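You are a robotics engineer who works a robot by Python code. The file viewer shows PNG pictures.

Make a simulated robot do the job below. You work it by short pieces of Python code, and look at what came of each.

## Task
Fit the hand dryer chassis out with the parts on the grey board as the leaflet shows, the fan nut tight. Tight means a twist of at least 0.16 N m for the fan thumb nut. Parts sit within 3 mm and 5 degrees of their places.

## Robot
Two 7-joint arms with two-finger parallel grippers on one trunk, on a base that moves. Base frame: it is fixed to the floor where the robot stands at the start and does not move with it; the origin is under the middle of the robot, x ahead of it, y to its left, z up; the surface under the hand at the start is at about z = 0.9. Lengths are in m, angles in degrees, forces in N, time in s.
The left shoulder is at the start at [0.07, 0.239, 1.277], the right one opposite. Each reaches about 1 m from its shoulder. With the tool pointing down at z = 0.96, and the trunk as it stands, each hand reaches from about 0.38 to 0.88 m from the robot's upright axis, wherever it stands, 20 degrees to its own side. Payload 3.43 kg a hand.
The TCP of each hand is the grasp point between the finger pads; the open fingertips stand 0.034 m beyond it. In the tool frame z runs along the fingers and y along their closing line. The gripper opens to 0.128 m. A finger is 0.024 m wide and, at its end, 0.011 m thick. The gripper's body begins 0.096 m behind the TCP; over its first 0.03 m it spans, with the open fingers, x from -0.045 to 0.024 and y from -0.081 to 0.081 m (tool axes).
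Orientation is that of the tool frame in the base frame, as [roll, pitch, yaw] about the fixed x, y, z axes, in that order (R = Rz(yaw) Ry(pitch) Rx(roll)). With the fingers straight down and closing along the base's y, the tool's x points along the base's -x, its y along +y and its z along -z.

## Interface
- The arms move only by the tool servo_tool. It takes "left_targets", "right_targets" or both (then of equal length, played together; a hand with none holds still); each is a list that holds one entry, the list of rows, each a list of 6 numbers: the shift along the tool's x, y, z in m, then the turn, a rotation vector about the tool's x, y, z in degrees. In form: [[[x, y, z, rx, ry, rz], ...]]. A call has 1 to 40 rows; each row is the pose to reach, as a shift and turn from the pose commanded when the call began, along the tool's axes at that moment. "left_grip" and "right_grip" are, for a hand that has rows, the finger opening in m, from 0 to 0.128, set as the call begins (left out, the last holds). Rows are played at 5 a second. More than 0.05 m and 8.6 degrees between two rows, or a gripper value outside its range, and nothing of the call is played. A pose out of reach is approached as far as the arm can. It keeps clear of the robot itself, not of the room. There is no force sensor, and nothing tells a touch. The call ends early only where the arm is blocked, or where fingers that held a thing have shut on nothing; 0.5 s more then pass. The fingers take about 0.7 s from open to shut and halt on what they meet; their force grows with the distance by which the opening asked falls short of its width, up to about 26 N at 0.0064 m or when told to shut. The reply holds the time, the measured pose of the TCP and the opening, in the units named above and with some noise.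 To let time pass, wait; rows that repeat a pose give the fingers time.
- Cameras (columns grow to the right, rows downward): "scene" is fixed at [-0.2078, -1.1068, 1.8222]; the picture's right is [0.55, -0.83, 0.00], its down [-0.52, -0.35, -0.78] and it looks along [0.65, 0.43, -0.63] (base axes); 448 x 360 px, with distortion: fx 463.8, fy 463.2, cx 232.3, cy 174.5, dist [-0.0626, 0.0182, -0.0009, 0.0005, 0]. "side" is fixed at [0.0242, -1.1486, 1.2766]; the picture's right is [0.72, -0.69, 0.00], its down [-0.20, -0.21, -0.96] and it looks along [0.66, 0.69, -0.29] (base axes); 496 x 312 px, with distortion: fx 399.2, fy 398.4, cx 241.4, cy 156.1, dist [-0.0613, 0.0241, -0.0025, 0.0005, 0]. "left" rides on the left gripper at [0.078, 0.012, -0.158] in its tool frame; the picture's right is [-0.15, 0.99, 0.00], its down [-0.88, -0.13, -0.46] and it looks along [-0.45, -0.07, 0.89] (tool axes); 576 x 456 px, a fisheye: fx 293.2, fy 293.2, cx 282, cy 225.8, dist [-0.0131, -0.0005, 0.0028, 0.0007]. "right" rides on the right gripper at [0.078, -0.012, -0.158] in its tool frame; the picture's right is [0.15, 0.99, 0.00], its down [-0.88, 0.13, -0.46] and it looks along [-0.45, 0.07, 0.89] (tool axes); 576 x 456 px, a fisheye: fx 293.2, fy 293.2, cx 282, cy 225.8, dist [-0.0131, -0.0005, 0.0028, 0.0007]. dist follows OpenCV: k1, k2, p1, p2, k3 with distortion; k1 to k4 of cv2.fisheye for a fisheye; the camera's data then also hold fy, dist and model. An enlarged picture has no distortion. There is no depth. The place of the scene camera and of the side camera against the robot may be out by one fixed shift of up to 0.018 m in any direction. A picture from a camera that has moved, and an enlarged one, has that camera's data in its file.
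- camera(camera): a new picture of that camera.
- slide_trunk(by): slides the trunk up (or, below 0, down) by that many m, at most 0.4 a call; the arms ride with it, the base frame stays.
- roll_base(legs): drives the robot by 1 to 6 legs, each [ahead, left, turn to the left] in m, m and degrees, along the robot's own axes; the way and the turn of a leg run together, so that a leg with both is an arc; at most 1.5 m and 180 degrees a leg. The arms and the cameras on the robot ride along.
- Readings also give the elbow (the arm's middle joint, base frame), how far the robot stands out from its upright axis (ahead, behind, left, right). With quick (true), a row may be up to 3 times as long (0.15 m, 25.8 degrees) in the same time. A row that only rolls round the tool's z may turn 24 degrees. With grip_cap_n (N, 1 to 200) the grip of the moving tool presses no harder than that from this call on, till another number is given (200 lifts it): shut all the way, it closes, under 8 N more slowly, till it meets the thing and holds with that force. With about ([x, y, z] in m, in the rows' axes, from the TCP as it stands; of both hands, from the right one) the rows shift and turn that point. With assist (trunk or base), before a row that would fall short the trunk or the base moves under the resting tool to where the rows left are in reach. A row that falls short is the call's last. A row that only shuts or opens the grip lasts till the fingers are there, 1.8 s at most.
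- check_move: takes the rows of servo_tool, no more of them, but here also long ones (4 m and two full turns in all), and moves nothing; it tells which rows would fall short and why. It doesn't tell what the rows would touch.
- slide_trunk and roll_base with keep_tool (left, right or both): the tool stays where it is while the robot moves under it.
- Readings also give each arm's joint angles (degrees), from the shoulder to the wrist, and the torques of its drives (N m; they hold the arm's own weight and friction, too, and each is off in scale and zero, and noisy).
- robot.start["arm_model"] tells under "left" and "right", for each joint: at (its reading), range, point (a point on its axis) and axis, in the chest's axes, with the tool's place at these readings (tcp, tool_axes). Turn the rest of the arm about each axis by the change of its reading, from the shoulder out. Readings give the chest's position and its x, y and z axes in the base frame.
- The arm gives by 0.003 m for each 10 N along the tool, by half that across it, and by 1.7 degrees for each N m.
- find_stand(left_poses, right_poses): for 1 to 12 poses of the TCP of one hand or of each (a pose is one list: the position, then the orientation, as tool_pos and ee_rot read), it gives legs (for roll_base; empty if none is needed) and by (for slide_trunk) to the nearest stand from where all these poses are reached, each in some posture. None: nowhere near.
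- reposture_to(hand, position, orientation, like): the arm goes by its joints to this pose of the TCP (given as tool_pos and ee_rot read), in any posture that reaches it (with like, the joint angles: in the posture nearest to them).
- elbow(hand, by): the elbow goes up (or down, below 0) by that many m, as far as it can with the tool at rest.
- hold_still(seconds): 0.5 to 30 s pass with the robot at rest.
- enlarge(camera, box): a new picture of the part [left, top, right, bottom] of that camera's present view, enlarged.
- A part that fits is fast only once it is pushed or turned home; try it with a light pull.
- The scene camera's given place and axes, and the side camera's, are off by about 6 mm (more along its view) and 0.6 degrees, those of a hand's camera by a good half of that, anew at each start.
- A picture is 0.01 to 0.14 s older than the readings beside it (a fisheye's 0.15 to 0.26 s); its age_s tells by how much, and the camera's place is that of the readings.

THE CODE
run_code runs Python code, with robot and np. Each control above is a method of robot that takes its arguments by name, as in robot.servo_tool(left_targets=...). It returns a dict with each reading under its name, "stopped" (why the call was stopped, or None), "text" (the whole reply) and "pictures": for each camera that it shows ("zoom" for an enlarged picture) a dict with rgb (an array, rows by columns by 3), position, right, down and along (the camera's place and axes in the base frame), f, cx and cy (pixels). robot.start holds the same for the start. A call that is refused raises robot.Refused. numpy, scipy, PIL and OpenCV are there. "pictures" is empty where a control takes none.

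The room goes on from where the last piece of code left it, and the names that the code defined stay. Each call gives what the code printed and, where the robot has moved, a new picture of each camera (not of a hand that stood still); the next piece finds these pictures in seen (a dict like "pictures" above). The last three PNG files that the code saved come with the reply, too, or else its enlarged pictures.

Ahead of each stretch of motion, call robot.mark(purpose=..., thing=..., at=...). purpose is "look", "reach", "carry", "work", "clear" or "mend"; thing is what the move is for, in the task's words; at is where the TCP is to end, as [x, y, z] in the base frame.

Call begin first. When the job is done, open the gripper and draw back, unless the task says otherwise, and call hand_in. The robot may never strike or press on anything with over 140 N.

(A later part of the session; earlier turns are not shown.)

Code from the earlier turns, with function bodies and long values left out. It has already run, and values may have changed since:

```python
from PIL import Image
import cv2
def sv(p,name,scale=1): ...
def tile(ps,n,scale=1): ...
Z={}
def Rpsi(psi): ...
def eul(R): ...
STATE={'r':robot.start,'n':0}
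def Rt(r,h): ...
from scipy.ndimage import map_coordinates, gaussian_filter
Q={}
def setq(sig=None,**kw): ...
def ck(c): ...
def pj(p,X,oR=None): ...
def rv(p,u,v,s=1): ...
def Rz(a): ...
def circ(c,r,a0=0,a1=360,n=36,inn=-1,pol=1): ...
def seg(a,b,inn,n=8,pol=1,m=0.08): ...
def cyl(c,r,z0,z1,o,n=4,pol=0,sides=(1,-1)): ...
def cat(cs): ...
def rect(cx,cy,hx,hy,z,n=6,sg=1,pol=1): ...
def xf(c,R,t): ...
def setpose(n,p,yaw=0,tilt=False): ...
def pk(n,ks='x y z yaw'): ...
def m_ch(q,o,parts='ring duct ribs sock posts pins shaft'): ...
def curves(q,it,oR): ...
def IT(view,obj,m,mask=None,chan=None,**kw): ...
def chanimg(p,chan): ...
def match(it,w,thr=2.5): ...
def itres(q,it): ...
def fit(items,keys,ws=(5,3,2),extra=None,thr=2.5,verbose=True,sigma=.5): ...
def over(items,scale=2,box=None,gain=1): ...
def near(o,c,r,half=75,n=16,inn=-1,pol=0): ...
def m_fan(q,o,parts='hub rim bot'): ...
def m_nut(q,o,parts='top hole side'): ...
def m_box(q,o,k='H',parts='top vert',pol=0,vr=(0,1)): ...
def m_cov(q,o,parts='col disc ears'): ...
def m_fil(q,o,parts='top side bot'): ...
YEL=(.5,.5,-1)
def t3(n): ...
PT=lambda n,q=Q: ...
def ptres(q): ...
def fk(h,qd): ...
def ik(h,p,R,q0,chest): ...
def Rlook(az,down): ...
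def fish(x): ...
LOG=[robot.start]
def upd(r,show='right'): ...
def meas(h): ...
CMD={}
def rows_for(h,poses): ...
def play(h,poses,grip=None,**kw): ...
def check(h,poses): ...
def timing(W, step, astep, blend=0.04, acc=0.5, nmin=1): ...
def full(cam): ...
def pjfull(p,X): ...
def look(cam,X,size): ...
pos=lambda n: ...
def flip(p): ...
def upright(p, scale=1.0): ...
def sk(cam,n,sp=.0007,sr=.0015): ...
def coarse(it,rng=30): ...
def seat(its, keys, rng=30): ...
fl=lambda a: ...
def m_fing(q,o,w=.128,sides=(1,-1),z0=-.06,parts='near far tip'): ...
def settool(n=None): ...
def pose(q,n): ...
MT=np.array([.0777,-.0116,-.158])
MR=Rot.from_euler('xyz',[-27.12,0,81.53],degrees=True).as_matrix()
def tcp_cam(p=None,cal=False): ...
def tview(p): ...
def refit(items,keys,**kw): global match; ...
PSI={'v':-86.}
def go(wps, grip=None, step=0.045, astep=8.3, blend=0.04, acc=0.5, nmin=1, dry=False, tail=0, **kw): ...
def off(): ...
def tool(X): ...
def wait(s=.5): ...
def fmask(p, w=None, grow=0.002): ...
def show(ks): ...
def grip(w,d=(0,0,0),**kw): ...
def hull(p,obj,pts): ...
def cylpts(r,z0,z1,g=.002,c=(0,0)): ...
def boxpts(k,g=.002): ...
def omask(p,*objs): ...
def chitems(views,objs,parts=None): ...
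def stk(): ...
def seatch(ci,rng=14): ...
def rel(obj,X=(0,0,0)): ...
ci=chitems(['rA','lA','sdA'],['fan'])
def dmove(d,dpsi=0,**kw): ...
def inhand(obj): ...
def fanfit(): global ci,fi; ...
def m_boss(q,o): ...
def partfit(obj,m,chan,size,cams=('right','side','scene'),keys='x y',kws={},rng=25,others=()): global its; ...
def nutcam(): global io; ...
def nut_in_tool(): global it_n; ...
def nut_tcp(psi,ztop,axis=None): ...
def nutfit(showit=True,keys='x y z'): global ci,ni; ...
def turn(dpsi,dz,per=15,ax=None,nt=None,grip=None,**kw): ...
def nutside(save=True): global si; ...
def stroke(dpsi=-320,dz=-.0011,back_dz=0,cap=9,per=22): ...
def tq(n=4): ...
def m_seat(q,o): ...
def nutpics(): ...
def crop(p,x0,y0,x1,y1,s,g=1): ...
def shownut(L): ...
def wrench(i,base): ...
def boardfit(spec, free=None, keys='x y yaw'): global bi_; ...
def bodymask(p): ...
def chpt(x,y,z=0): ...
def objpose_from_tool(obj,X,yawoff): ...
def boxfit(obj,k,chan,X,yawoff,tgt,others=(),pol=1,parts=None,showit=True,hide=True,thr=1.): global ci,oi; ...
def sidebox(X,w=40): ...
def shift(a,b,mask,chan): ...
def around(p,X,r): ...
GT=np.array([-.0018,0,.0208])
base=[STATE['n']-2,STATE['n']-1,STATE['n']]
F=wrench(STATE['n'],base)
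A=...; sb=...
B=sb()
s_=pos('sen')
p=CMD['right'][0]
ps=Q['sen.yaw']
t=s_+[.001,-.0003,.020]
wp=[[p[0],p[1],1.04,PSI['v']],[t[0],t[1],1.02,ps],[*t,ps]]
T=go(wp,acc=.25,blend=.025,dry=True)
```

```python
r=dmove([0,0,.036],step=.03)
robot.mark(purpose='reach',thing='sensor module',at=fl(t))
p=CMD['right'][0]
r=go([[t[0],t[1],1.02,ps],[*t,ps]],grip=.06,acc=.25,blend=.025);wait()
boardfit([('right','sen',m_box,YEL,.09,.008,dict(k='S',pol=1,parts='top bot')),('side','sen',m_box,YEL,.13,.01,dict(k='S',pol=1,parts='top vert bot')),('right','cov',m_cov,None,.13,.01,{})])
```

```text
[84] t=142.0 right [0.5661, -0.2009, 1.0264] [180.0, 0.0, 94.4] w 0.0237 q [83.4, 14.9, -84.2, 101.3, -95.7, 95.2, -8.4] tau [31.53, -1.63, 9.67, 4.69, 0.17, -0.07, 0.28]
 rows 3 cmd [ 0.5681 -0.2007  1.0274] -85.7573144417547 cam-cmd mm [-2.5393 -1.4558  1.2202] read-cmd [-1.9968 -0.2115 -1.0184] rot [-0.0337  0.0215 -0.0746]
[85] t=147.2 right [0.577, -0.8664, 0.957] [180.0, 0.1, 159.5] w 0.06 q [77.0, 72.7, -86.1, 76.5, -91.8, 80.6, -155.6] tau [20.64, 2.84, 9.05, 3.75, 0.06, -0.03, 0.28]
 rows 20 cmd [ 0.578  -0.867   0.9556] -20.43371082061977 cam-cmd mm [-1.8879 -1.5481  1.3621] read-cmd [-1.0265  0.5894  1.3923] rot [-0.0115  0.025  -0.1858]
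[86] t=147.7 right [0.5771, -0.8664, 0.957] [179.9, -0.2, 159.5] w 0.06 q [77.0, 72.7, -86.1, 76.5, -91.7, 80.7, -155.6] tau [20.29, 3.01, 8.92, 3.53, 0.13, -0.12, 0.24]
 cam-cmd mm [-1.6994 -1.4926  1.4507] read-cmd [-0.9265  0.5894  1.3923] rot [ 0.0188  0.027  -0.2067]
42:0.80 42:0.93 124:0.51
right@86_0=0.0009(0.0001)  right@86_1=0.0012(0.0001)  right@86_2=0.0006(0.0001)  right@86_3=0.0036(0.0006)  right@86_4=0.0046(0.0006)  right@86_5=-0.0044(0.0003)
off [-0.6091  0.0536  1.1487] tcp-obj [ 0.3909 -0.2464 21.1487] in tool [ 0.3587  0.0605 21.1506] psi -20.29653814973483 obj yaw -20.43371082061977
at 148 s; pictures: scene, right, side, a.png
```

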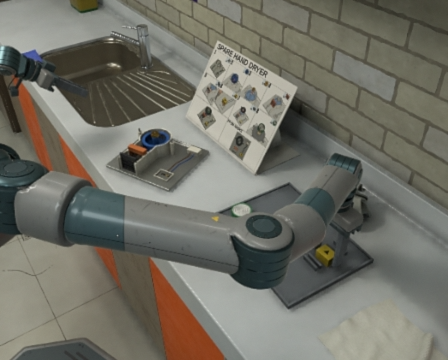

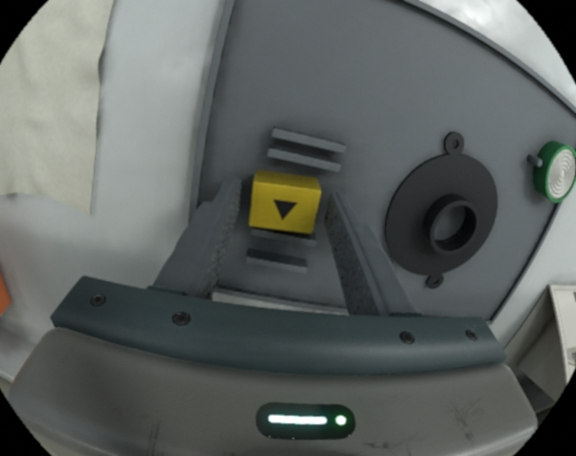

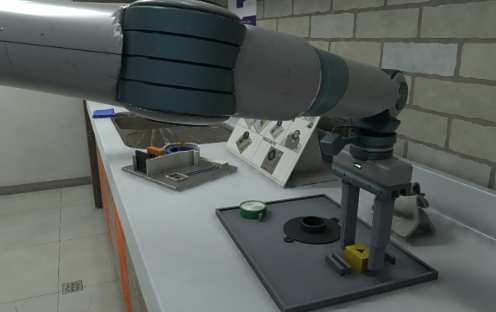

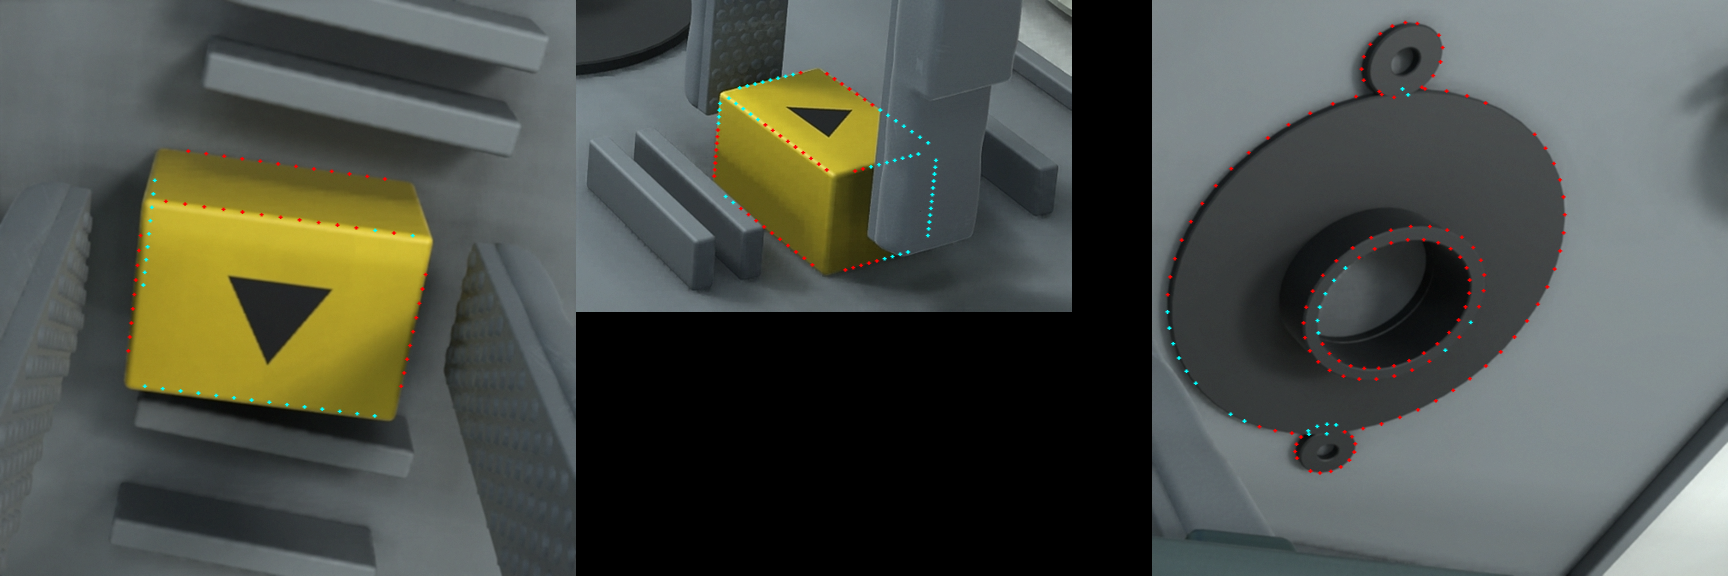

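```python
Q['Sx']=.016;Q['Sy']=.022
fit(bi_[:2],pk('sen')+['Sx','Sy','Sh'],ws=(5,3,2),thr=1.);print(inhand('sen'))
ST=inhand('sen');ST[1]=0
r=grip(0.);assert .039<r['right_grip_width']<.046
SO=[Q['sx'],Q['sy'],Q['sz']];p2=Q['ch.yaw']-180
t=chpt(*SO)-Rpsi(p2)@[ST[0],0,0]+[.0005,-.001,0];p=CMD['right'][0]
robot.mark(purpose='carry',thing='sensor module',at=fl([t[0],t[1],t[2]-.008+.049]))
wp=[[p[0],p[1],1.01,PSI['v']],[t[0],t[1],1.01,p2],[t[0],t[1],.9755,p2]]
go(wp,acc=.25,blend=.03,dry=True)
r=go(wp,acc=.25,blend=.03);wait()
SP={'right':'top bot','left':'top vert','side':'vert bot'}
boxfit('sen','S',YEL,ST,0,SO,others=['hea','gri'],parts=SP)
```

```text
58:0.19 32:0.98
sen.x=0.5775(0.0000)  sen.y=-0.8668(0.0000)  sen.z=0.9349(0.0001)  sen.yaw=-20.1954(0.0634)  Sx=0.0160(0.0000)  Sy=0.0219(0.0000)  Sh=0.0264(0.0001)
[-0.0002  0.0001  0.0219]
[87] t=149.0 right [0.5775, -0.8673, 0.9571] [180.0, -0.3, 159.5] w 0.0427 q [77.0, 72.5, -86.1, 76.0, -91.6, 80.8, -155.9] tau [20.75, 2.86, 8.87, 3.24, 0.11, -0.06, 0.21]
 rows 1 cmd [ 0.578  -0.867   0.9556] -20.43371082061977 cam-cmd mm [-0.218  -1.7484  0.8543] read-cmd [-0.5265 -0.3106  1.4923] rot [ 0.1701  0.2171 -0.1876]
24
every row is in reach
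[88] t=155.1 right [0.6034, -0.3091, 0.9748] [180.0, -0.3, 4.3] w 0.0427 q [77.5, 27.3, -83.5, 101.9, -101.1, 92.7, 69.3] tau [30.55, -0.86, 9.6, 4.83, 0.18, -0.17, 0.22]
 rows 24 cmd [ 0.6039 -0.3094  0.9755] -175.9573144417547 cam-cmd mm [-1.1289 -0.0285  0.0208] read-cmd [-0.5393  0.2875 -0.7   ] rot [-0.0758 -0.1515  0.2682]
[89] t=155.6 right [0.6035, -0.3092, 0.9747] [180.0, -0.3, 4.3] w 0.0427 q [77.5, 27.3, -83.5, 101.8, -101.1, 92.7, 69.3] tau [30.92, -1.11, 9.32, 5.27, 0.1, -0.11, 0.26]
 cam-cmd mm [-1.0517 -0.0573 -0.0651] read-cmd [-0.4393  0.1875 -0.8   ] rot [-0.0921 -0.1446  0.2561]
45:0.45 28:0.39 64:0.59 38:0.24 25:0.39 28:0.15
top [-1.346  -0.2385 34.5302] bottom [-1.3039 -0.2552  8.1753] dyaw 0.6588760433951109 tilt -0.029803401385326153 -0.09384847894187504 
off [-2.4204  1.5551  0.154 ] in hand [ 0.3278  0.9293 21.5686]
at 156 s; pictures: scene, right, side, a.png, b.png, c.png
```

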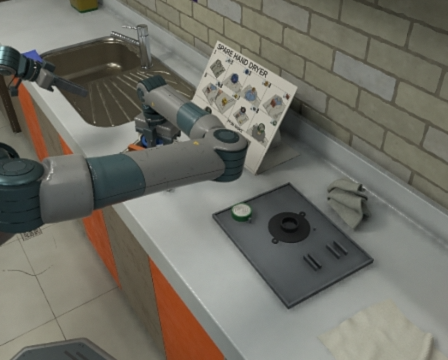

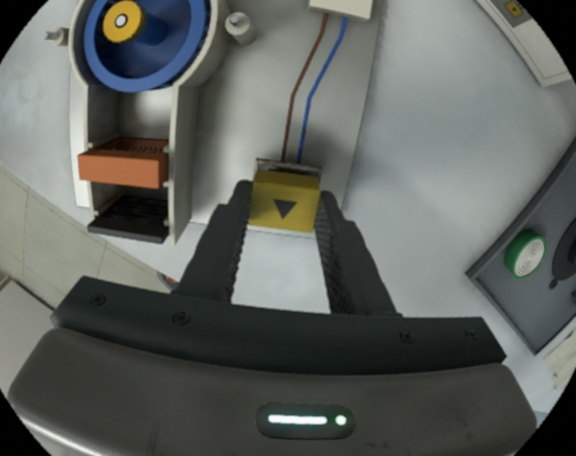

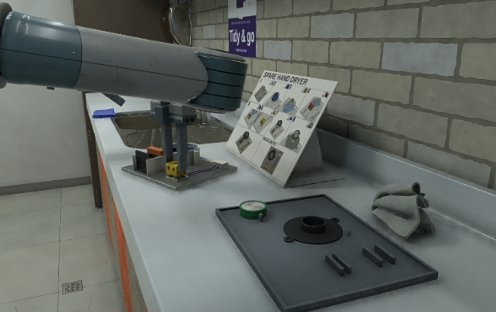

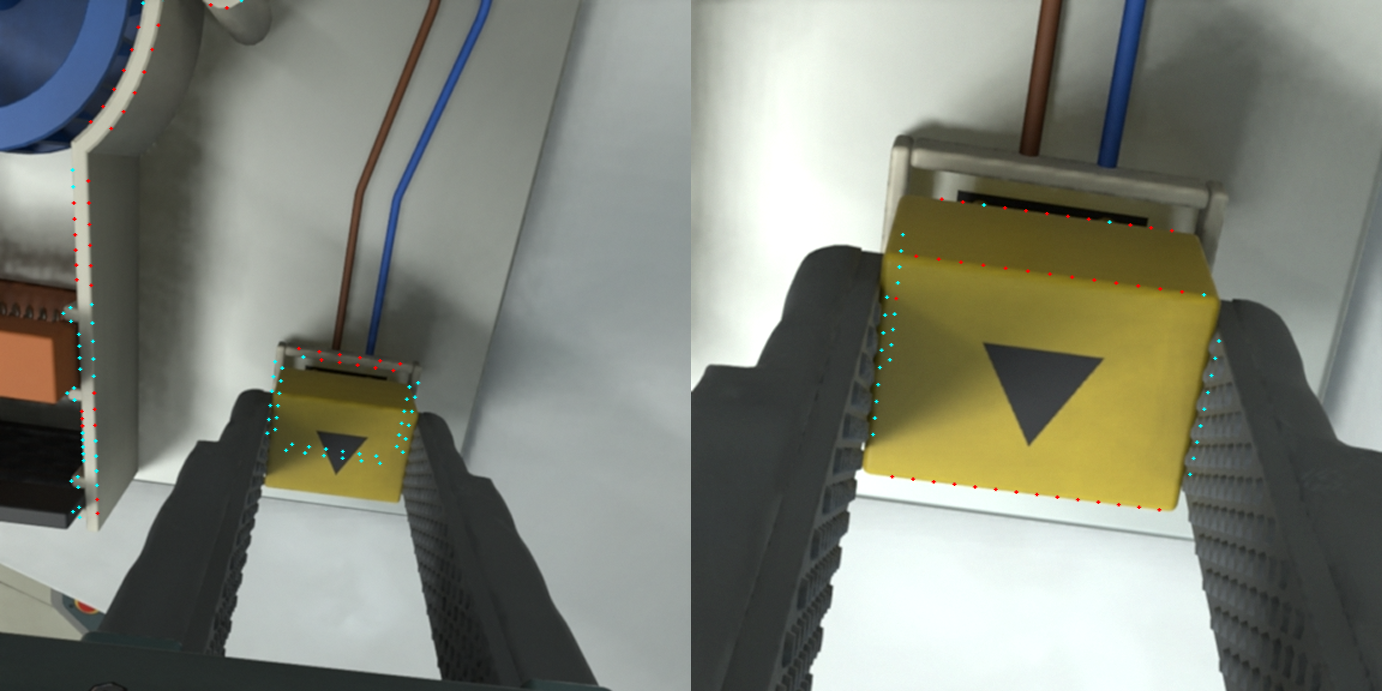

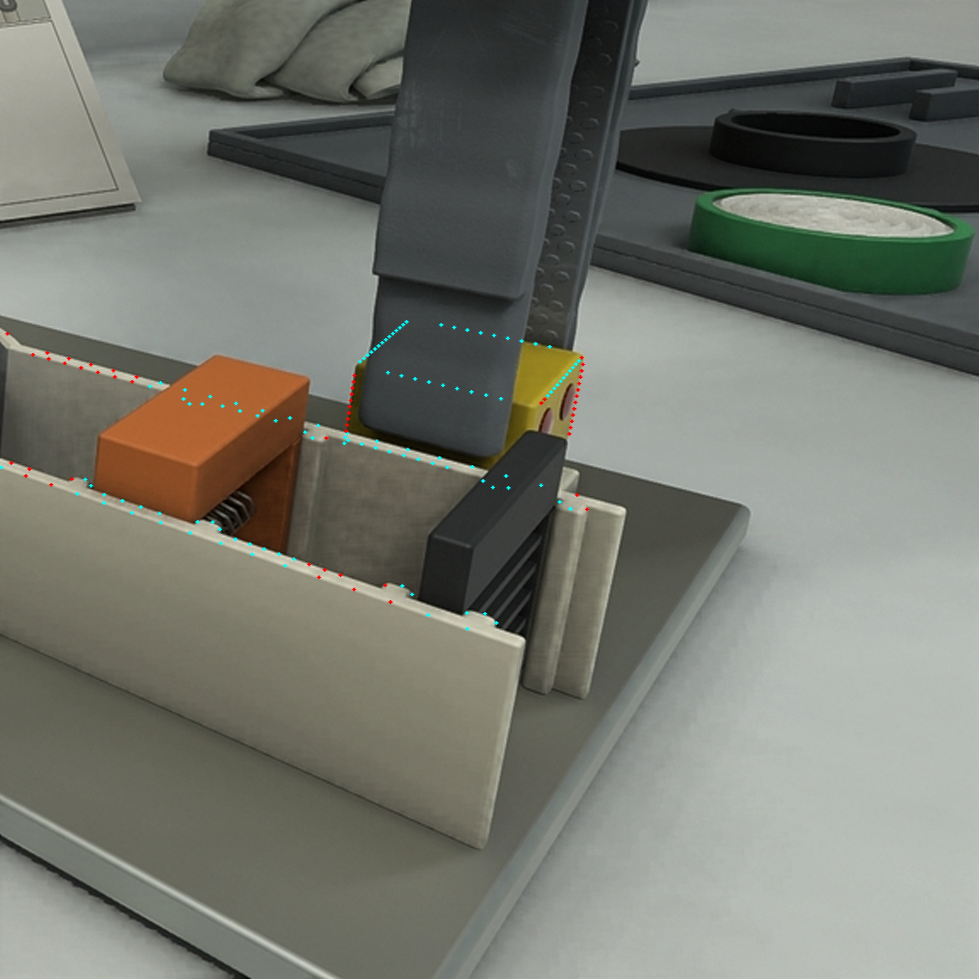

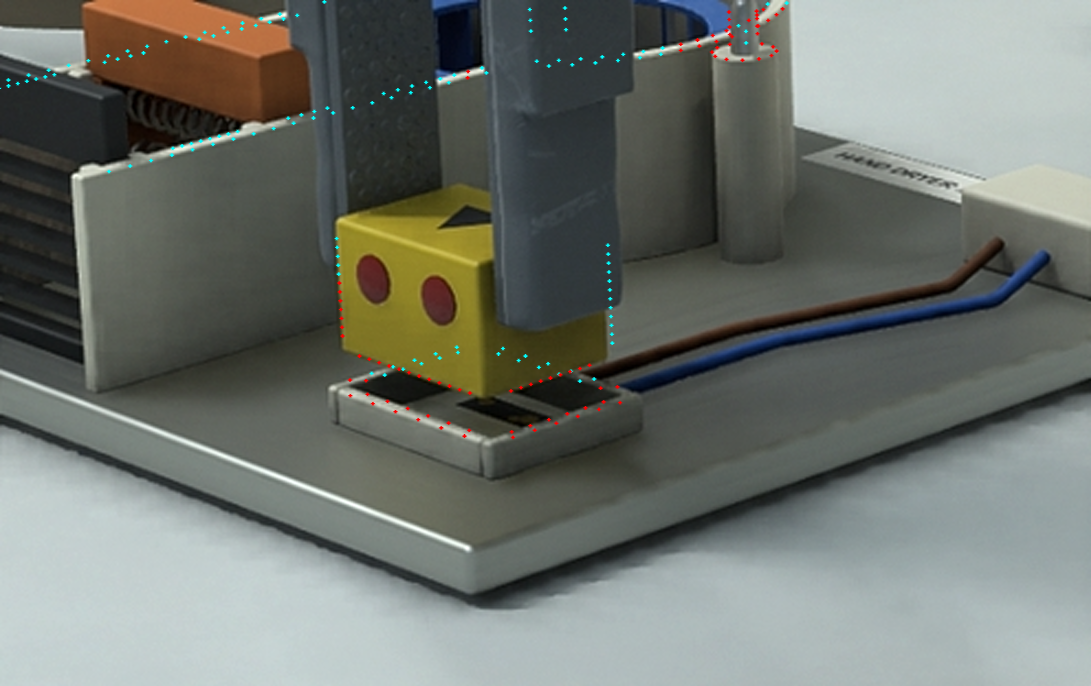

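```python
setq(ta=.007,tb=-.006,tw=.0078,ty=0.,tz=.0003)
def m_tri(q,o):
    V=np.array([[q['ta'],q['ty'],q['tz']],[q['tb'],q['ty']+q['tw'],q['tz']],[q['tb'],q['ty']-q['tw'],q['tz']]]);c=V.mean(0)
    return cat([seg(V[i],V[(i+1)%3],c-(V[i]+V[(i+1)%3])/2,8,-1,.12) for i in range(3)])
setpose('sen0',[.5775,-.8668,.9349],-20.2);b0=dict(bi_[0]);b0['obj']='sen0';fit([b0],pk('sen0'),ws=(2,),thr=1.)
tI=IT(b0['p'],'sen0',m_tri);fit([tI],['ta','tb','tw','ty'],ws=(8,4,2))
def senfit():
    global ci,oi
    objpose_from_tool('sen',ST,0);T=chpt(*SO)
    Z['rA']=look('right',chpt(-.02,-.03),.13);Z['rB']=look('right',chpt(-.1,-.02),.11);Z['lA']=look('left',chpt(-.04,0),.16);Z['lB']=look('left',pos('sen'),.1);Z['sdA']=look('side',T+[0,0,.01],.12);Z['rN']=look('right',pos('sen')-[0,0,.015],.085)
    ks=stk();ci=chitems(['rA','rB','lA','lB'],['sen','hea','gri']);seatch(ci);fit(ci,ks,ws=(3,1.5),verbose=False)
    objpose_from_tool('sen',ST,0)
    ci+=[IT('sdA','ch',m_ch,parts='sock',mask=omask(Z['sdA'],'sen'))]
    oi=[IT('rN','sen',m_box,chan=YEL,k='S',pol=1,parts='top bot',mask=fmask(Z['rN'],grow=.001)),IT('rN','sen',m_tri),IT('lB','sen',m_box,chan=YEL,k='S',pol=1,parts='vert',mask=fmask(Z['lB'],grow=0),vr=(0,.6)),IT('sdA','sen',m_box,chan=YEL,k='S',pol=1,parts='vert bot',vr=(.6,1))]
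    fit(ci+oi,ks+pk('sen','x y z yaw'),ws=(4,2.5,1.5),thr=1.,verbose=False)
    print(' '.join(f"{it['M'][0].sum()}:{np.sqrt(np.mean(itres(Q,it)**2)):.2f}" for it in ci+oi))
    print('top',(rel('sen')-SO)*1000,'bottom',(rel('sen',[0,0,-.027])-SO)*1000,'dyaw',(Q['sen.yaw']-Q['ch.yaw']+90)%180-90,'\noff',off()*1000,'in hand',inhand('sen')*1000)
    sv(over([oi[0],oi[1],IT('rN','ch',m_ch,parts='sock')],1.7),'a.png');sv(over([ci[4],oi[3]],2.2,gain=1.3),'b.png')
senfit()
```

```text
58:0.18
sen0.x=0.5775(0.0000)  sen0.y=-0.8669(0.0000)  sen0.z=0.9348(0.0001)  sen0.yaw=-20.1885(0.0644)
24:0.04
ta=0.0086(0.0001)  tb=-0.0055(0.0000)  tw=0.0081(0.0001)  ty=0.0001(0.0000)
105:0.73 34:0.42 161:0.64 11:0.53 29:0.81 38:0.40 24:0.30 24:0.48 40:1.00
top [-1.1589  0.5866 34.2375] bottom [-1.0255  0.5587  7.2379] dyaw 0.7548462188638325 
off [-2.2762  1.5149 -0.1087] in hand [ 0.3255  0.046  21.5996]
at 156 s; pictures: a.png, b.png
```

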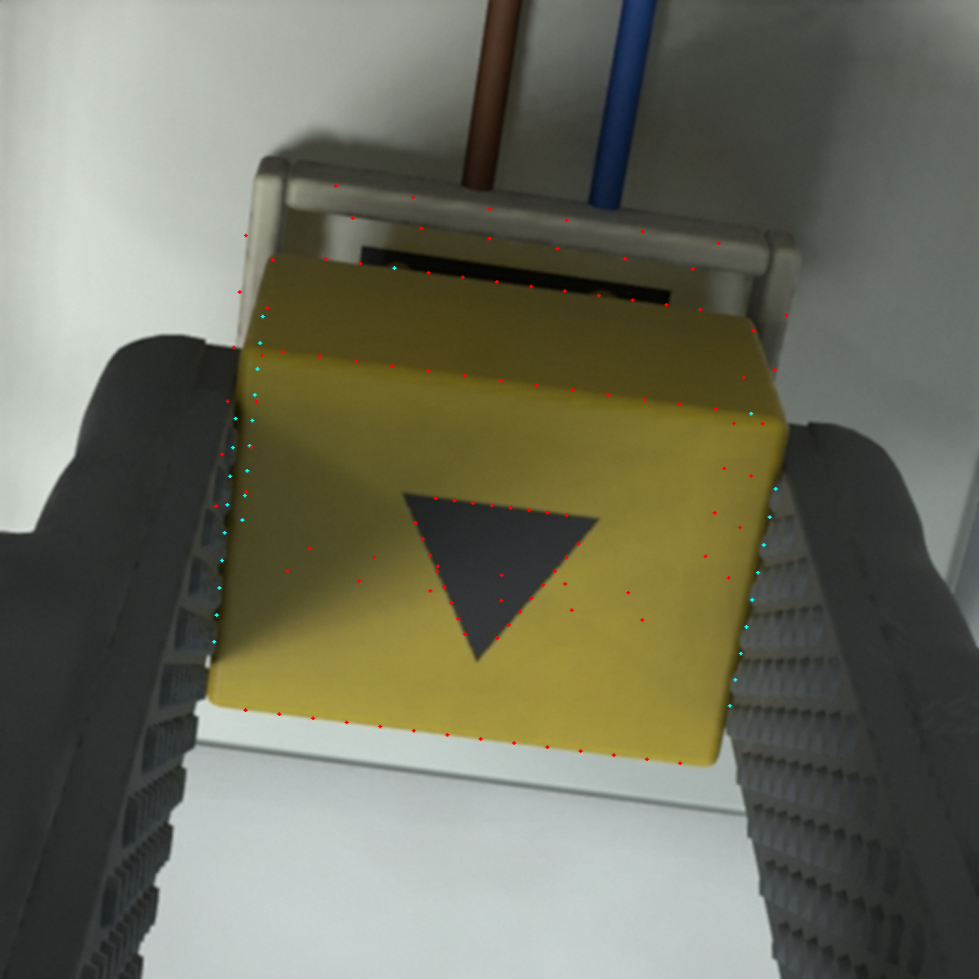

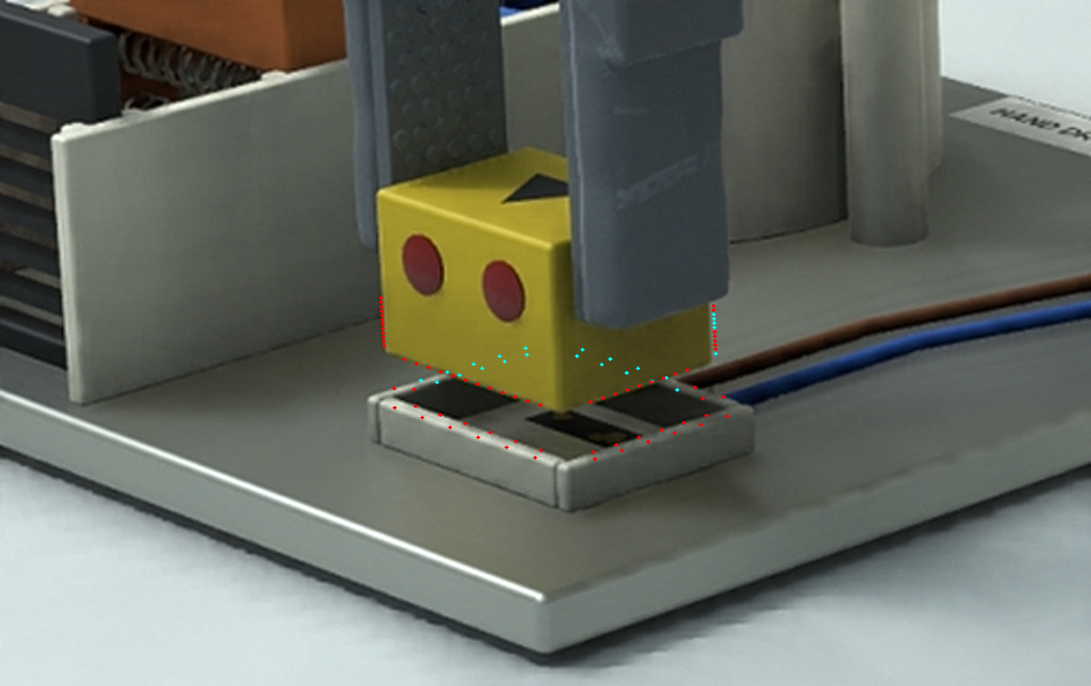

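```python
ST=np.array([.0003,0,.0216])
r=dmove([.0005,-.0003,-.0048],dpsi=-.55,step=.0015,acc=.4);senfit()
```

```text
[90] t=157.0 right [0.6041, -0.3102, 0.9707] [179.9, 0.0, 3.3] w 0.0427 q [77.1, 27.2, -83.7, 101.4, -101.4, 92.5, 70.0] tau [30.33, -1.56, 9.48, 5.7, 0.03, -0.06, 0.29]
 rows 5 cmd [ 0.6044 -0.3097  0.9707] -176.50731444175472 cam-cmd mm [-0.3598 -0.0058 -0.9363] read-cmd [-0.3393 -0.5125  0.    ] rot [-0.0334 -0.0341 -0.2319]
114:0.71 38:0.53 158:0.61 10:0.55 22:0.85 31:0.45 24:0.28 24:0.48 33:0.43
top [-0.0039  0.5772 29.5103] bottom [0.0902 0.5765 2.5105] dyaw 0.24093505057302878 
off [-1.6975  1.8721 -0.3553] in hand [ 0.4313  0.0979 21.2797]
at 157 s; pictures: scene, right, side, a.png, b.png
```

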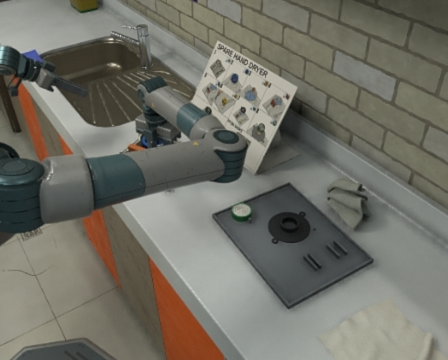

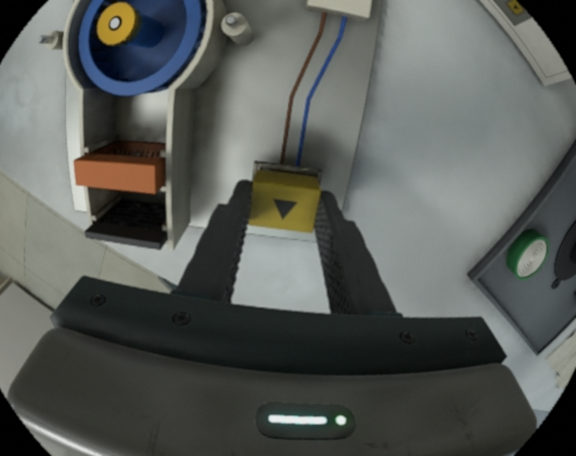

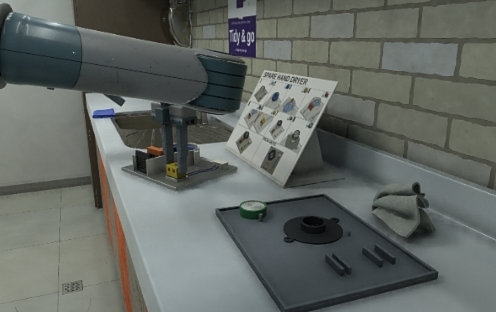

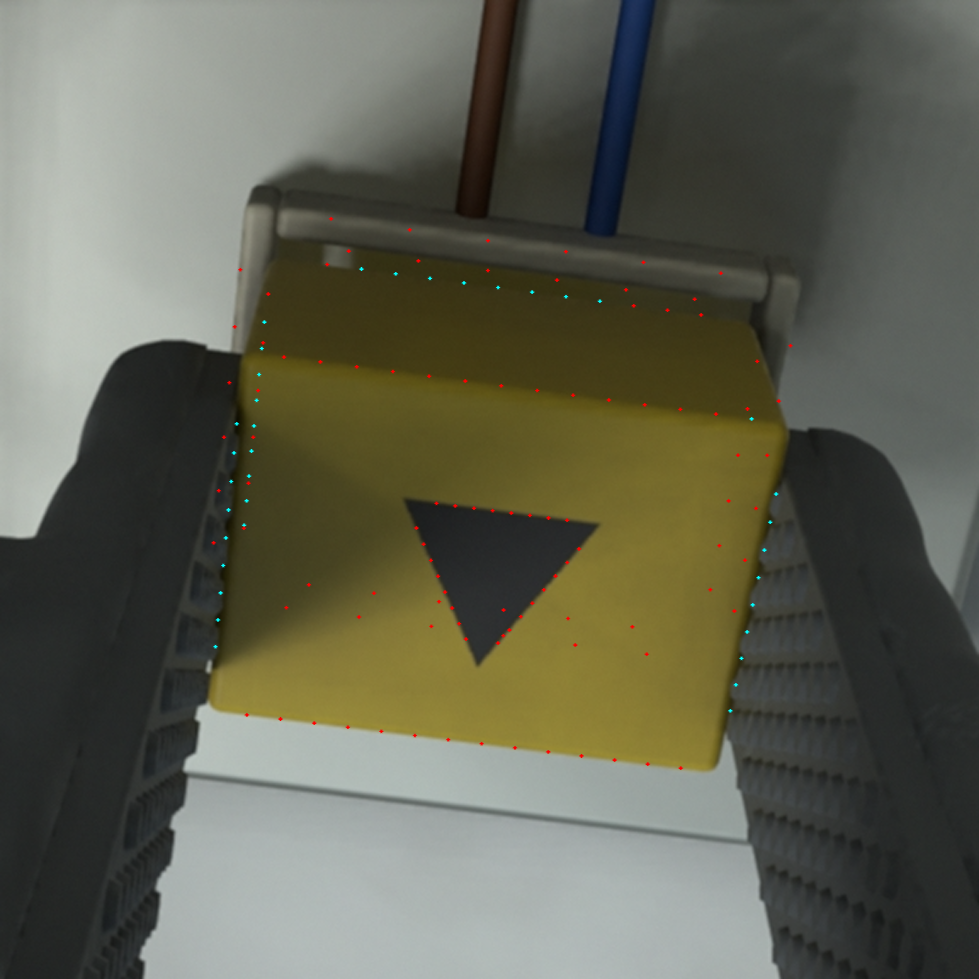

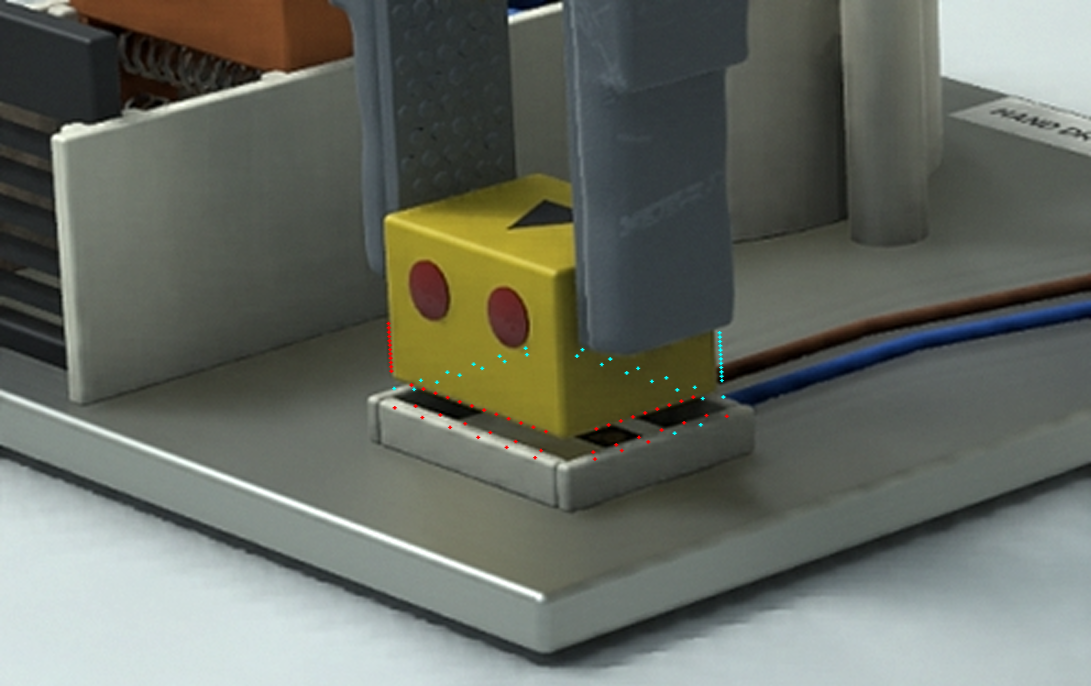

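```python
base=[STATE['n']-2,STATE['n']-1,STATE['n']];p=CMD['right'][0]
X=chpt(Q['sx']-.016,Q['sy'],-.028);sb=sidebox(X);A0=sb();z0=rel('sen')[2]-SO[2]
EYE=around(A0,chpt(Q['sx']-.016,Q['sy'],SO[2]+z0-.010),22)
def senz():
    B=sb();ga=chanimg(A0,YEL);gb=chanimg(B,YEL);yy,xx=np.nonzero(EYE)
    c,dy=max((np.corrcoef(map_coordinates(gb,[yy+dy,xx+dx],order=1),ga[yy,xx])[0,1],dy) for dy in np.arange(-10,45,.25) for dx in(-2,-1,0,1,2,3))
    k=(pj(A0,X-[0,0,.01])-pj(A0,X))[0,1]/10;print('sensor top above socket rim',z0*1000-dy/k,round(c,3),'force',wrench(STATE['n'],base));return B
r=go([p+[.0001,-.00045,-.0005],p+[.0001,-.0005,-.006]],step=.0015,blend=.0003,acc=.4);B1=senz()
if wrench(STATE['n'],base)[2]>-3:
    r=dmove([0,0,-.0125],step=.003,acc=.4)
B2=senz();sv(tile([B1,B2],2,1.5),'a.png')
```

```text
[91] t=158.3 right [0.6049, -0.3101, 0.9657] [-180.0, 0.0, 3.3] w 0.0427 q [76.8, 27.2, -83.8, 101.0, -101.7, 92.2, 69.7] tau [28.63, -0.89, 8.9, 5.25, -0.03, -0.26, 0.33]
 rows 6 cmd [ 0.6045 -0.3102  0.9647] -176.50731444175472 cam-cmd mm [-0.3154 -0.8179  2.4407] read-cmd [0.3607 0.0875 1.    ] rot [-0.0119  0.0278 -0.1785]
sensor top above socket rim 25.36504005790155 0.965 force [ 0.6078  0.393  -2.6753]
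[92] t=159.7 right [0.6035, -0.3103, 0.9608] [179.9, 0.0, 3.4] w 0.0427 q [76.3, 27.1, -84.1, 100.5, -102.2, 91.8, 69.2] tau [21.18, -1.23, 5.25, 2.48, -0.9, -0.93, 0.26]
 rows 6 cmd [ 0.6045 -0.3102  0.9522] -176.50731444175472 cam-cmd mm [-1.0794 -1.3383  9.5868] read-cmd [-1.0393 -0.1125  8.6   ] rot [-0.0454 -0.0195 -0.1577]
sensor top above socket rim 19.117885194934377 0.868 force [  4.73     2.0048 -17.0542]
at 160 s; pictures: scene, right, side, a.png
```

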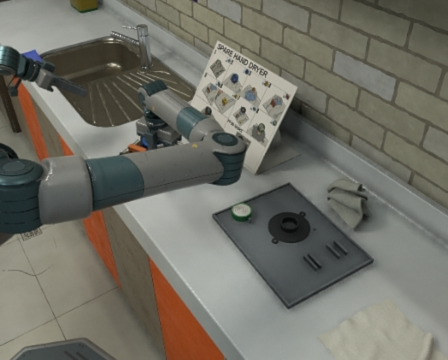

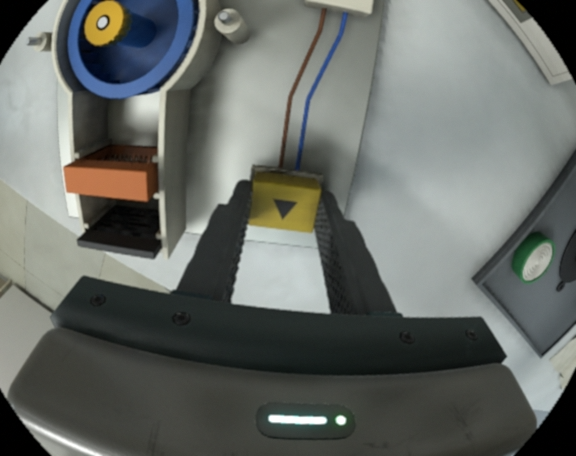

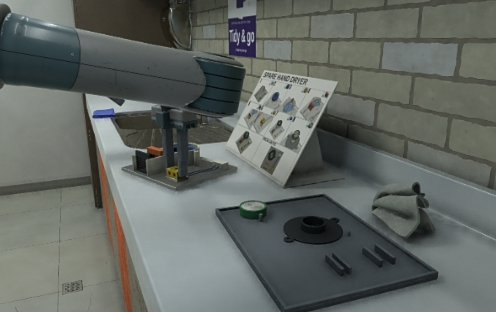

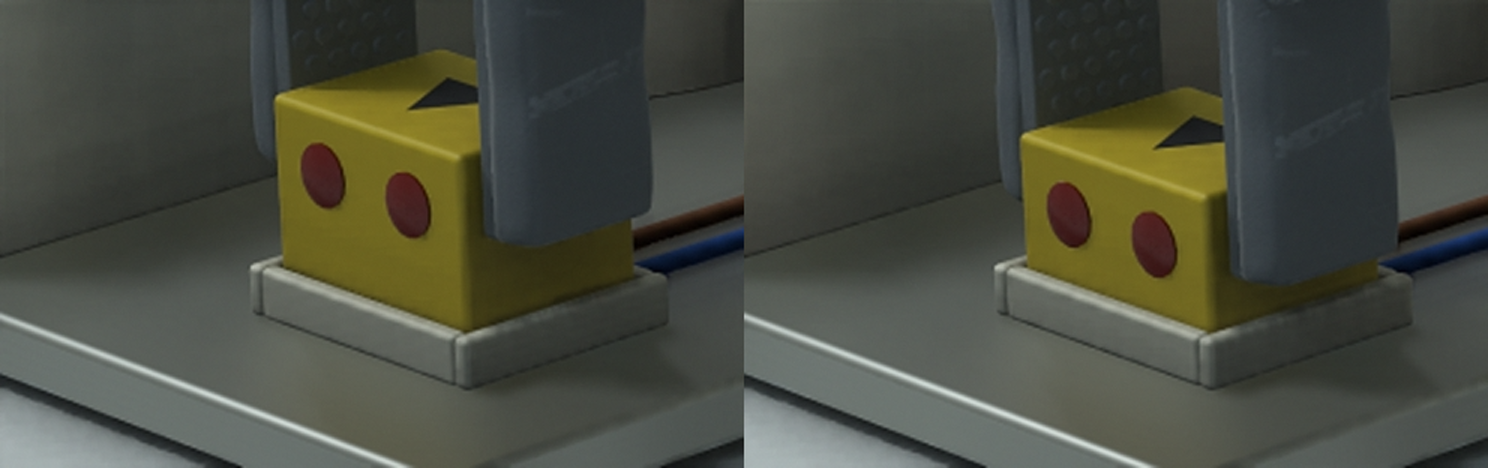

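```python
robot.mark(purpose='work',thing='sensor module',at=fl(CMD['right'][0]+[0,0,.0085]))
r=dmove([0,0,.0102],step=.004);B=senz()
```

```text
[93] t=160.7 right [0.6035, -0.3102, 0.9608] [179.9, 0.0, 3.4] w 0.0427 q [76.4, 27.2, -84.0, 100.9, -102.2, 91.9, 69.6] tau [32.47, -0.8, 10.11, 5.16, -0.34, -0.44, 0.37]
 rows 4 cmd [ 0.6045 -0.3102  0.9624] -176.50731444175472 cam-cmd mm [-1.0476 -1.2263 -0.5709] read-cmd [-1.0393 -0.0125 -1.6   ] rot [-0.0739  0.006  -0.1505]
sensor top above socket rim 19.117885194934377 0.868 force [1.9624 0.5009 1.026 ]
at 161 s; pictures: scene, side, 526_zoom.png
```

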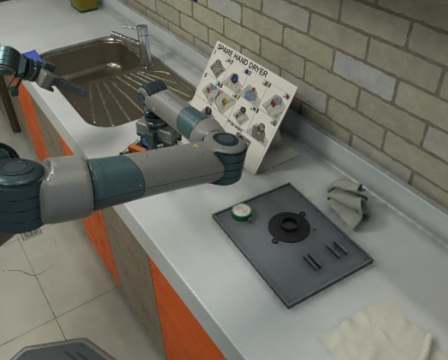

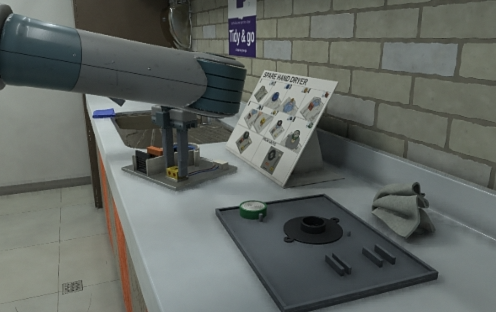

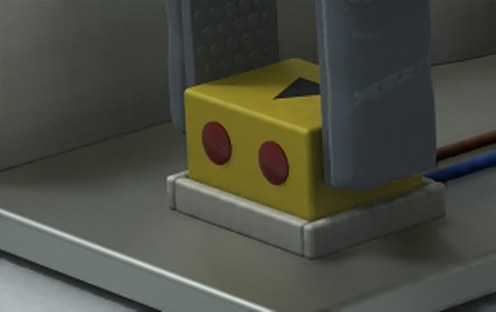

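```python
r=dmove([0,0,.0014],step=.004);B=senz()
```

```text
[94] t=161.4 right [0.6038, -0.3089, 0.9636] [179.9, 0.0, 3.3] w 0.0427 q [76.6, 27.2, -83.9, 101.0, -101.9, 92.2, 69.7] tau [31.66, -1.8, 9.16, 5.27, -0.03, -0.22, 0.31]
 rows 1 cmd [ 0.6045 -0.3102  0.9638] -176.50731444175472 cam-cmd mm [-0.2888  0.037   0.7381] read-cmd [-0.7393  1.2875 -0.2   ] rot [-0.1002 -0.1421 -0.3271]
sensor top above socket rim 22.67934731307454 0.924 force [ 0.5613  0.2939 -0.398 ]
at 161 s; pictures: scene, right, side, 530_zoom.png
```

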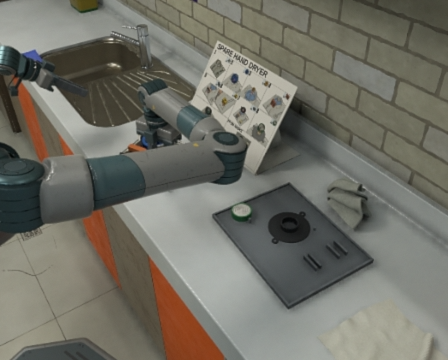

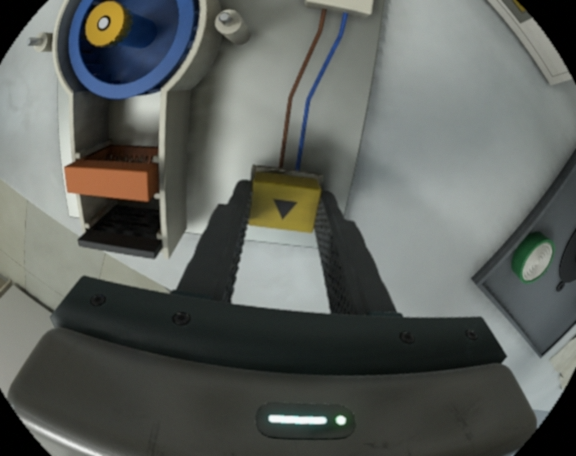

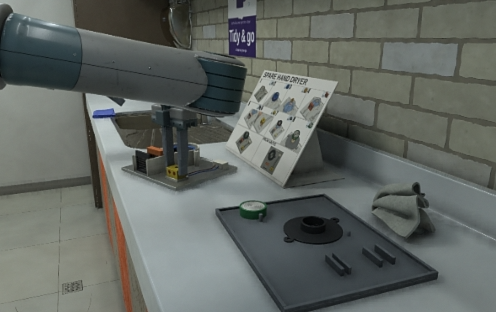

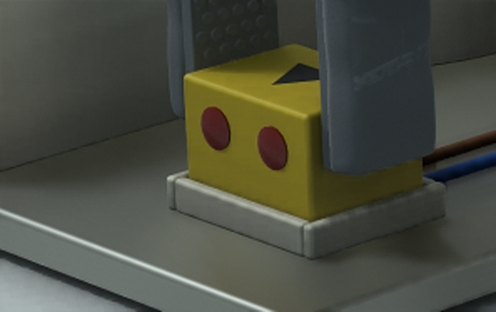

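```python
print({i:list(LOG[i]['pictures']) for i in(11,24,66,69,79,80,81,82,83,91,92,93,94)})
for i in(64,65,66,67,68,69,70,71,72,78,79,80,81,82,83,90,91,92,93,94):
    r=LOG[i];p,R,_=fk('right',r['right_joint angles']);print(i,r['clock'],r['right_tool_pos'],r['chest position'],r['chest axes'][2],r['right_joint torques'])
```

```text
{11: [], 24: [], 66: [], 69: [], 79: [], 80: [], 81: [], 82: [], 83: [], 91: [], 92: [], 93: [], 94: []}
64 113.2 [0.6138, -0.1968, 1.0403] [0.0209, -0.215, 1.2803] [0.0041, 0.0016, 1.0] [32.19, -1.65, 9.34, 4.67, 0.09, -0.24, 0.3]
65 114.2 [0.6163, -0.1972, 1.0294] [0.0209, -0.2152, 1.2803] [0.0041, 0.0014, 1.0] [32.52, -2.92, 9.5, 4.2, 0.14, -0.3, 0.23]
66 116.0 [0.6158, -0.196, 0.9909] [0.0183, -0.2153, 1.2796] [0.0022, 0.001, 1.0] [23.66, -3.6, 6.22, 3.75, -0.29, -1.19, 0.28]
67 117.2 [0.6155, -0.1963, 0.9923] [0.0203, -0.2158, 1.2801] [0.0044, 0.0013, 1.0] [33.01, -3.36, 10.08, 5.97, 0.61, -0.54, 0.39]
68 117.9 [0.6155, -0.1969, 0.9952] [0.0199, -0.2158, 1.2802] [0.0041, 0.0013, 1.0] [33.55, -3.96, 10.1, 5.58, 0.27, -0.49, 0.35]
69 118.8 [0.6145, -0.1973, 0.9902] [0.0173, -0.2151, 1.2811] [0.0015, 0.0011, 1.0] [16.47, -3.14, 2.77, 3.38, 0.19, -0.83, 0.25]
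70 120.0 [0.6152, -0.1961, 0.9931] [0.021, -0.2144, 1.2796] [0.0041, 0.0015, 1.0] [33.37, -3.2, 9.8, 5.3, 0.15, -0.39, 0.31]
71 120.7 [0.614, -0.1976, 0.9919] [0.0209, -0.2147, 1.2799] [0.0041, 0.0013, 1.0] [30.41, -2.64, 9.16, 4.86, 0.34, -0.39, 0.21]
72 121.5 [0.6134, -0.1971, 0.9901] [0.0208, -0.2143, 1.2798] [0.004, 0.0015, 1.0] [31.99, -2.07, 9.45, 4.56, 0.14, -0.14, 0.19]
78 135.2 [0.5677, -0.2015, 1.0407] [0.0196, -0.2156, 1.283] [0.0039, 0.0015, 1.0] [30.81, -2.66, 9.45, 3.94, 0.09, -0.2, 0.2]
79 136.7 [0.568, -0.201, 1.0344] [0.0197, -0.2156, 1.283] [0.004, 0.0015, 1.0] [30.49, -2.28, 9.25, 4.25, 0.39, -0.08, 0.17]
80 138.5 [0.569, -0.2014, 0.9922] [0.0175, -0.2149, 1.2837] [0.0023, 0.0017, 1.0] [20.77, -1.46, 4.1, 3.56, 0.09, 0.11, 0.13]
81 139.7 [0.5686, -0.2003, 0.9949] [0.021, -0.2149, 1.2825] [0.0039, 0.0015, 1.0] [31.6, -2.72, 9.57, 5.02, 0.11, -0.1, 0.28]
82 140.3 [0.568, -0.2022, 0.9921] [0.0209, -0.2148, 1.2826] [0.0038, 0.0016, 1.0] [29.1, -1.66, 8.6, 4.9, 0.04, -0.03, 0.18]
83 140.9 [0.5681, -0.2006, 0.9898] [0.0212, -0.2149, 1.2825] [0.0041, 0.0014, 1.0] [31.45, -2.82, 9.43, 4.56, 0.17, -0.11, 0.19]
90 157.0 [0.6041, -0.3102, 0.9707] [0.021, -0.2149, 1.2853] [0.004, 0.0011, 1.0] [30.33, -1.56, 9.48, 5.7, 0.03, -0.06, 0.29]
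91 158.3 [0.6049, -0.3101, 0.9657] [0.0206, -0.2149, 1.2853] [0.0037, 0.0011, 1.0] [28.63, -0.89, 8.9, 5.25, -0.03, -0.26, 0.33]
92 159.7 [0.6035, -0.3103, 0.9608] [0.017, -0.2158, 1.2853] [0.0018, 0.0011, 1.0] [21.18, -1.23, 5.25, 2.48, -0.9, -0.93, 0.26]
93 160.7 [0.6035, -0.3102, 0.9608] [0.0204, -0.216, 1.2844] [0.0037, 0.0008, 1.0] [32.47, -0.8, 10.11, 5.16, -0.34, -0.44, 0.37]
94 161.4 [0.6038, -0.3089, 0.9636] [0.0204, -0.2157, 1.2847] [0.0037, 0.0011, 1.0] [31.66, -1.8, 9.16, 5.27, -0.03, -0.22, 0.31]
at 161 s; pictures: none, as the robot has not moved
```

```python
import glob
fs=sorted(glob.glob('[0-9]*_right.png'),key=lambda s:int(s.split('_')[0]));print(len(fs),fs[-50:])
im=Image.open(fs[-1]);print(im.size,im.info)
```

```text
0 []
Traceback (most recent call last):
  File "code75", line 4, in <module>
    im=Image.open(fs[-1]);print(im.size,im.info)
                  ~~^^^^
IndexError: list index out of range
at 161 s; pictures: none, as the robot has not moved
```

```python
import os
fs=sorted(os.listdir('.'));print(os.getcwd(),len(fs),fs[:40])
```

```text
/workdir/runs/start0 10 ['.link', '.mark', '.new', '.shown', 'a.png', 'b.png', 'c.png', 'now.json', 'pics', 'printed.txt']
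at 161 s; pictures: none, as the robot has not moved
```

```python
fs=sorted(glob.glob('pics/*_right.png'),key=lambda s:int(os.path.basename(s).split('_')[0]));print(len(fs),[os.path.basename(f) for f in fs[-70:]])
im=Image.open(fs[-1]);print(im.size,im.info)
```

```text
137 ['299_right.png', '304_right.png', '311_right.png', '313_right.png', '316_right.png', '318_right.png', '322_right.png', '324_right.png', '326_right.png', '329_right.png', '340_right.png', '342_right.png', '344_right.png', '347_right.png', '349_right.png', '355_right.png', '358_right.png', '360_right.png', '362_right.png', '364_right.png', '371_right.png', '373_right.png', '380_right.png', '382_right.png', '384_right.png', '391_right.png', '394_right.png', '396_right.png', '398_right.png', '400_right.png', '402_right.png', '405_right.png', '407_right.png', '409_right.png', '411_right.png', '418_right.png', '420_right.png', '422_right.png', '428_right.png', '430_right.png', '432_right.png', '434_right.png', '441_right.png', '443_right.png', '450_right.png', '452_right.png', '460_right.png', '463_right.png', '465_right.png', '467_right.png', '469_right.png', '471_right.png', '473_right.png', '475_right.png', '477_right.png', '479_right.png', '484_right.png', '486_right.png', '489_right.png', '491_right.png', '498_right.png', '506_right.png', '515_right.png', '518_right.png', '521_right.png', '523_right.png', '525_right.png', '527_right.png', '529_right.png', '531_right.png']
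(576, 456) {}
at 161 s; pictures: none, as the robot has not moved
```

```python
F0=full('right');Kf=np.array([[F0['f'],0,F0['cx']],[0,F0['fy'],F0['cy']],[0,0,1.]])
def oldview(num,st):
    rgb=np.array(Image.open(f'pics/{num}_right.png').convert('RGB'));f=520.;K2=np.array([[f,0,560],[0,f,560],[0,0,1.]])
    m=cv2.fisheye.initUndistortRectifyMap(Kf,np.array(F0['dist']),np.eye(3),K2,(1120,760),cv2.CV_32FC1)
    r=LOG[st];R=Rt(r,'right');Rc=R@MR
    return dict(rgb=cv2.remap(rgb,*m,cv2.INTER_CUBIC),f=f,cx=560,cy=560,position=np.array(r['right_tool_pos'])+R@MT,right=Rc[:,0],down=Rc[:,1],along=Rc[:,2],cam='right',n=f'o{st}')
keep={k:Q[k] for k in Q if k[:4] in('hea.','gri.','sen.')};ims=[]
for obj,Xh,yo,tg,lst in(('hea',[-.0014,0,.020],90,[Q['xh'],0,0],[(373,64),(382,65),(384,66),(394,67),(398,68),(402,69),(405,70),(409,71)]),
                 ('gri',[-.0017,-.0001,.0213],90,[Q['xg'],0,0],[(443,78),(452,79),(460,80),(465,81),(469,82)]),
                 ('sen',[.0004,0,.0214],0,SO,[(506,90),(518,91),(521,92),(525,93),(529,94)])):
    for num,st in lst:
        p=oldview(num,st);ks=sk('right',p['n'],.0015,.002)
        a,R=tcp_cam(p,True);setpose(obj,a+R@Xh,4,tilt=True)
        it=IT(p,'ch',m_ch,mask=fmask(p,LOG[st]['right_grip_width'])+omask(p,*{'hea':['hea'],'gri':['hea','gri'],'sen':['hea','gri','sen']}[obj])+[[(0,700),(1120,740),(1120,760),(0,760)]],parts='ring duct ribs posts')
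        seat([it],ks,8);fit([it],ks,ws=(3,2,1.5),verbose=False)
        a,R=tcp_cam(p,True);setpose(obj,a+R@Xh,4,tilt=True)
        print(obj,st,((rel(obj)-tg)*1000).round(2),'yaw',round((eul(R)[2]-Q['ch.yaw']+45)%90-45,2),it['M'][0].sum(),np.sqrt(np.mean(itres(Q,it)**2)).round(2))
        if st in(80,92): ims.append(over(it,1))
Q.update(keep);sv(tile(ims,1),'a.png')
```

```text
hea 64 [ 1.24 -0.06 63.6 ] yaw -0.15 152 0.46
hea 65 [ 1.25  0.27 54.56] yaw -0.19 151 0.56
hea 66 [ 0.98  0.2  13.81] yaw -0.14 138 0.58
hea 67 [ 0.88  0.2  13.77] yaw -0.16 138 0.59
hea 68 [ 0.82  0.27 15.34] yaw -0.11 144 0.6
hea 69 [ 0.33  0.12 13.57] yaw -0.08 140 0.57
hea 70 [ 0.61  0.21 13.91] yaw -0.16 138 0.59
hea 71 [ 0.82  0.19 15.34] yaw -0.18 138 0.55
gri 78 [-0.48 -0.63 62.73] yaw 0.29 159 0.53
gri 79 [ 0.05 -0.74 56.26] yaw 0.27 156 0.55
gri 80 [ 0.14 -0.83 12.96] yaw 0.29 147 0.58
gri 81 [ 0.86 -0.77 13.46] yaw 0.3 149 0.61
gri 82 [ 0.21 -0.42 13.55] yaw 0.31 146 0.59
sen 90 [-0.41  0.68 29.58] yaw -0.3 68 0.64
sen 91 [ 0.33  0.18 25.52] yaw -0.53 70 0.51
sen 92 [-0.29 -0.47 19.92] yaw -0.5 63 0.7
sen 93 [-0.23 -0.45 19.97] yaw -0.49 64 0.7
sen 94 [-0.03 -0.42 20.95] yaw -0.55 64 0.57
at 161 s; pictures: a.png
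```

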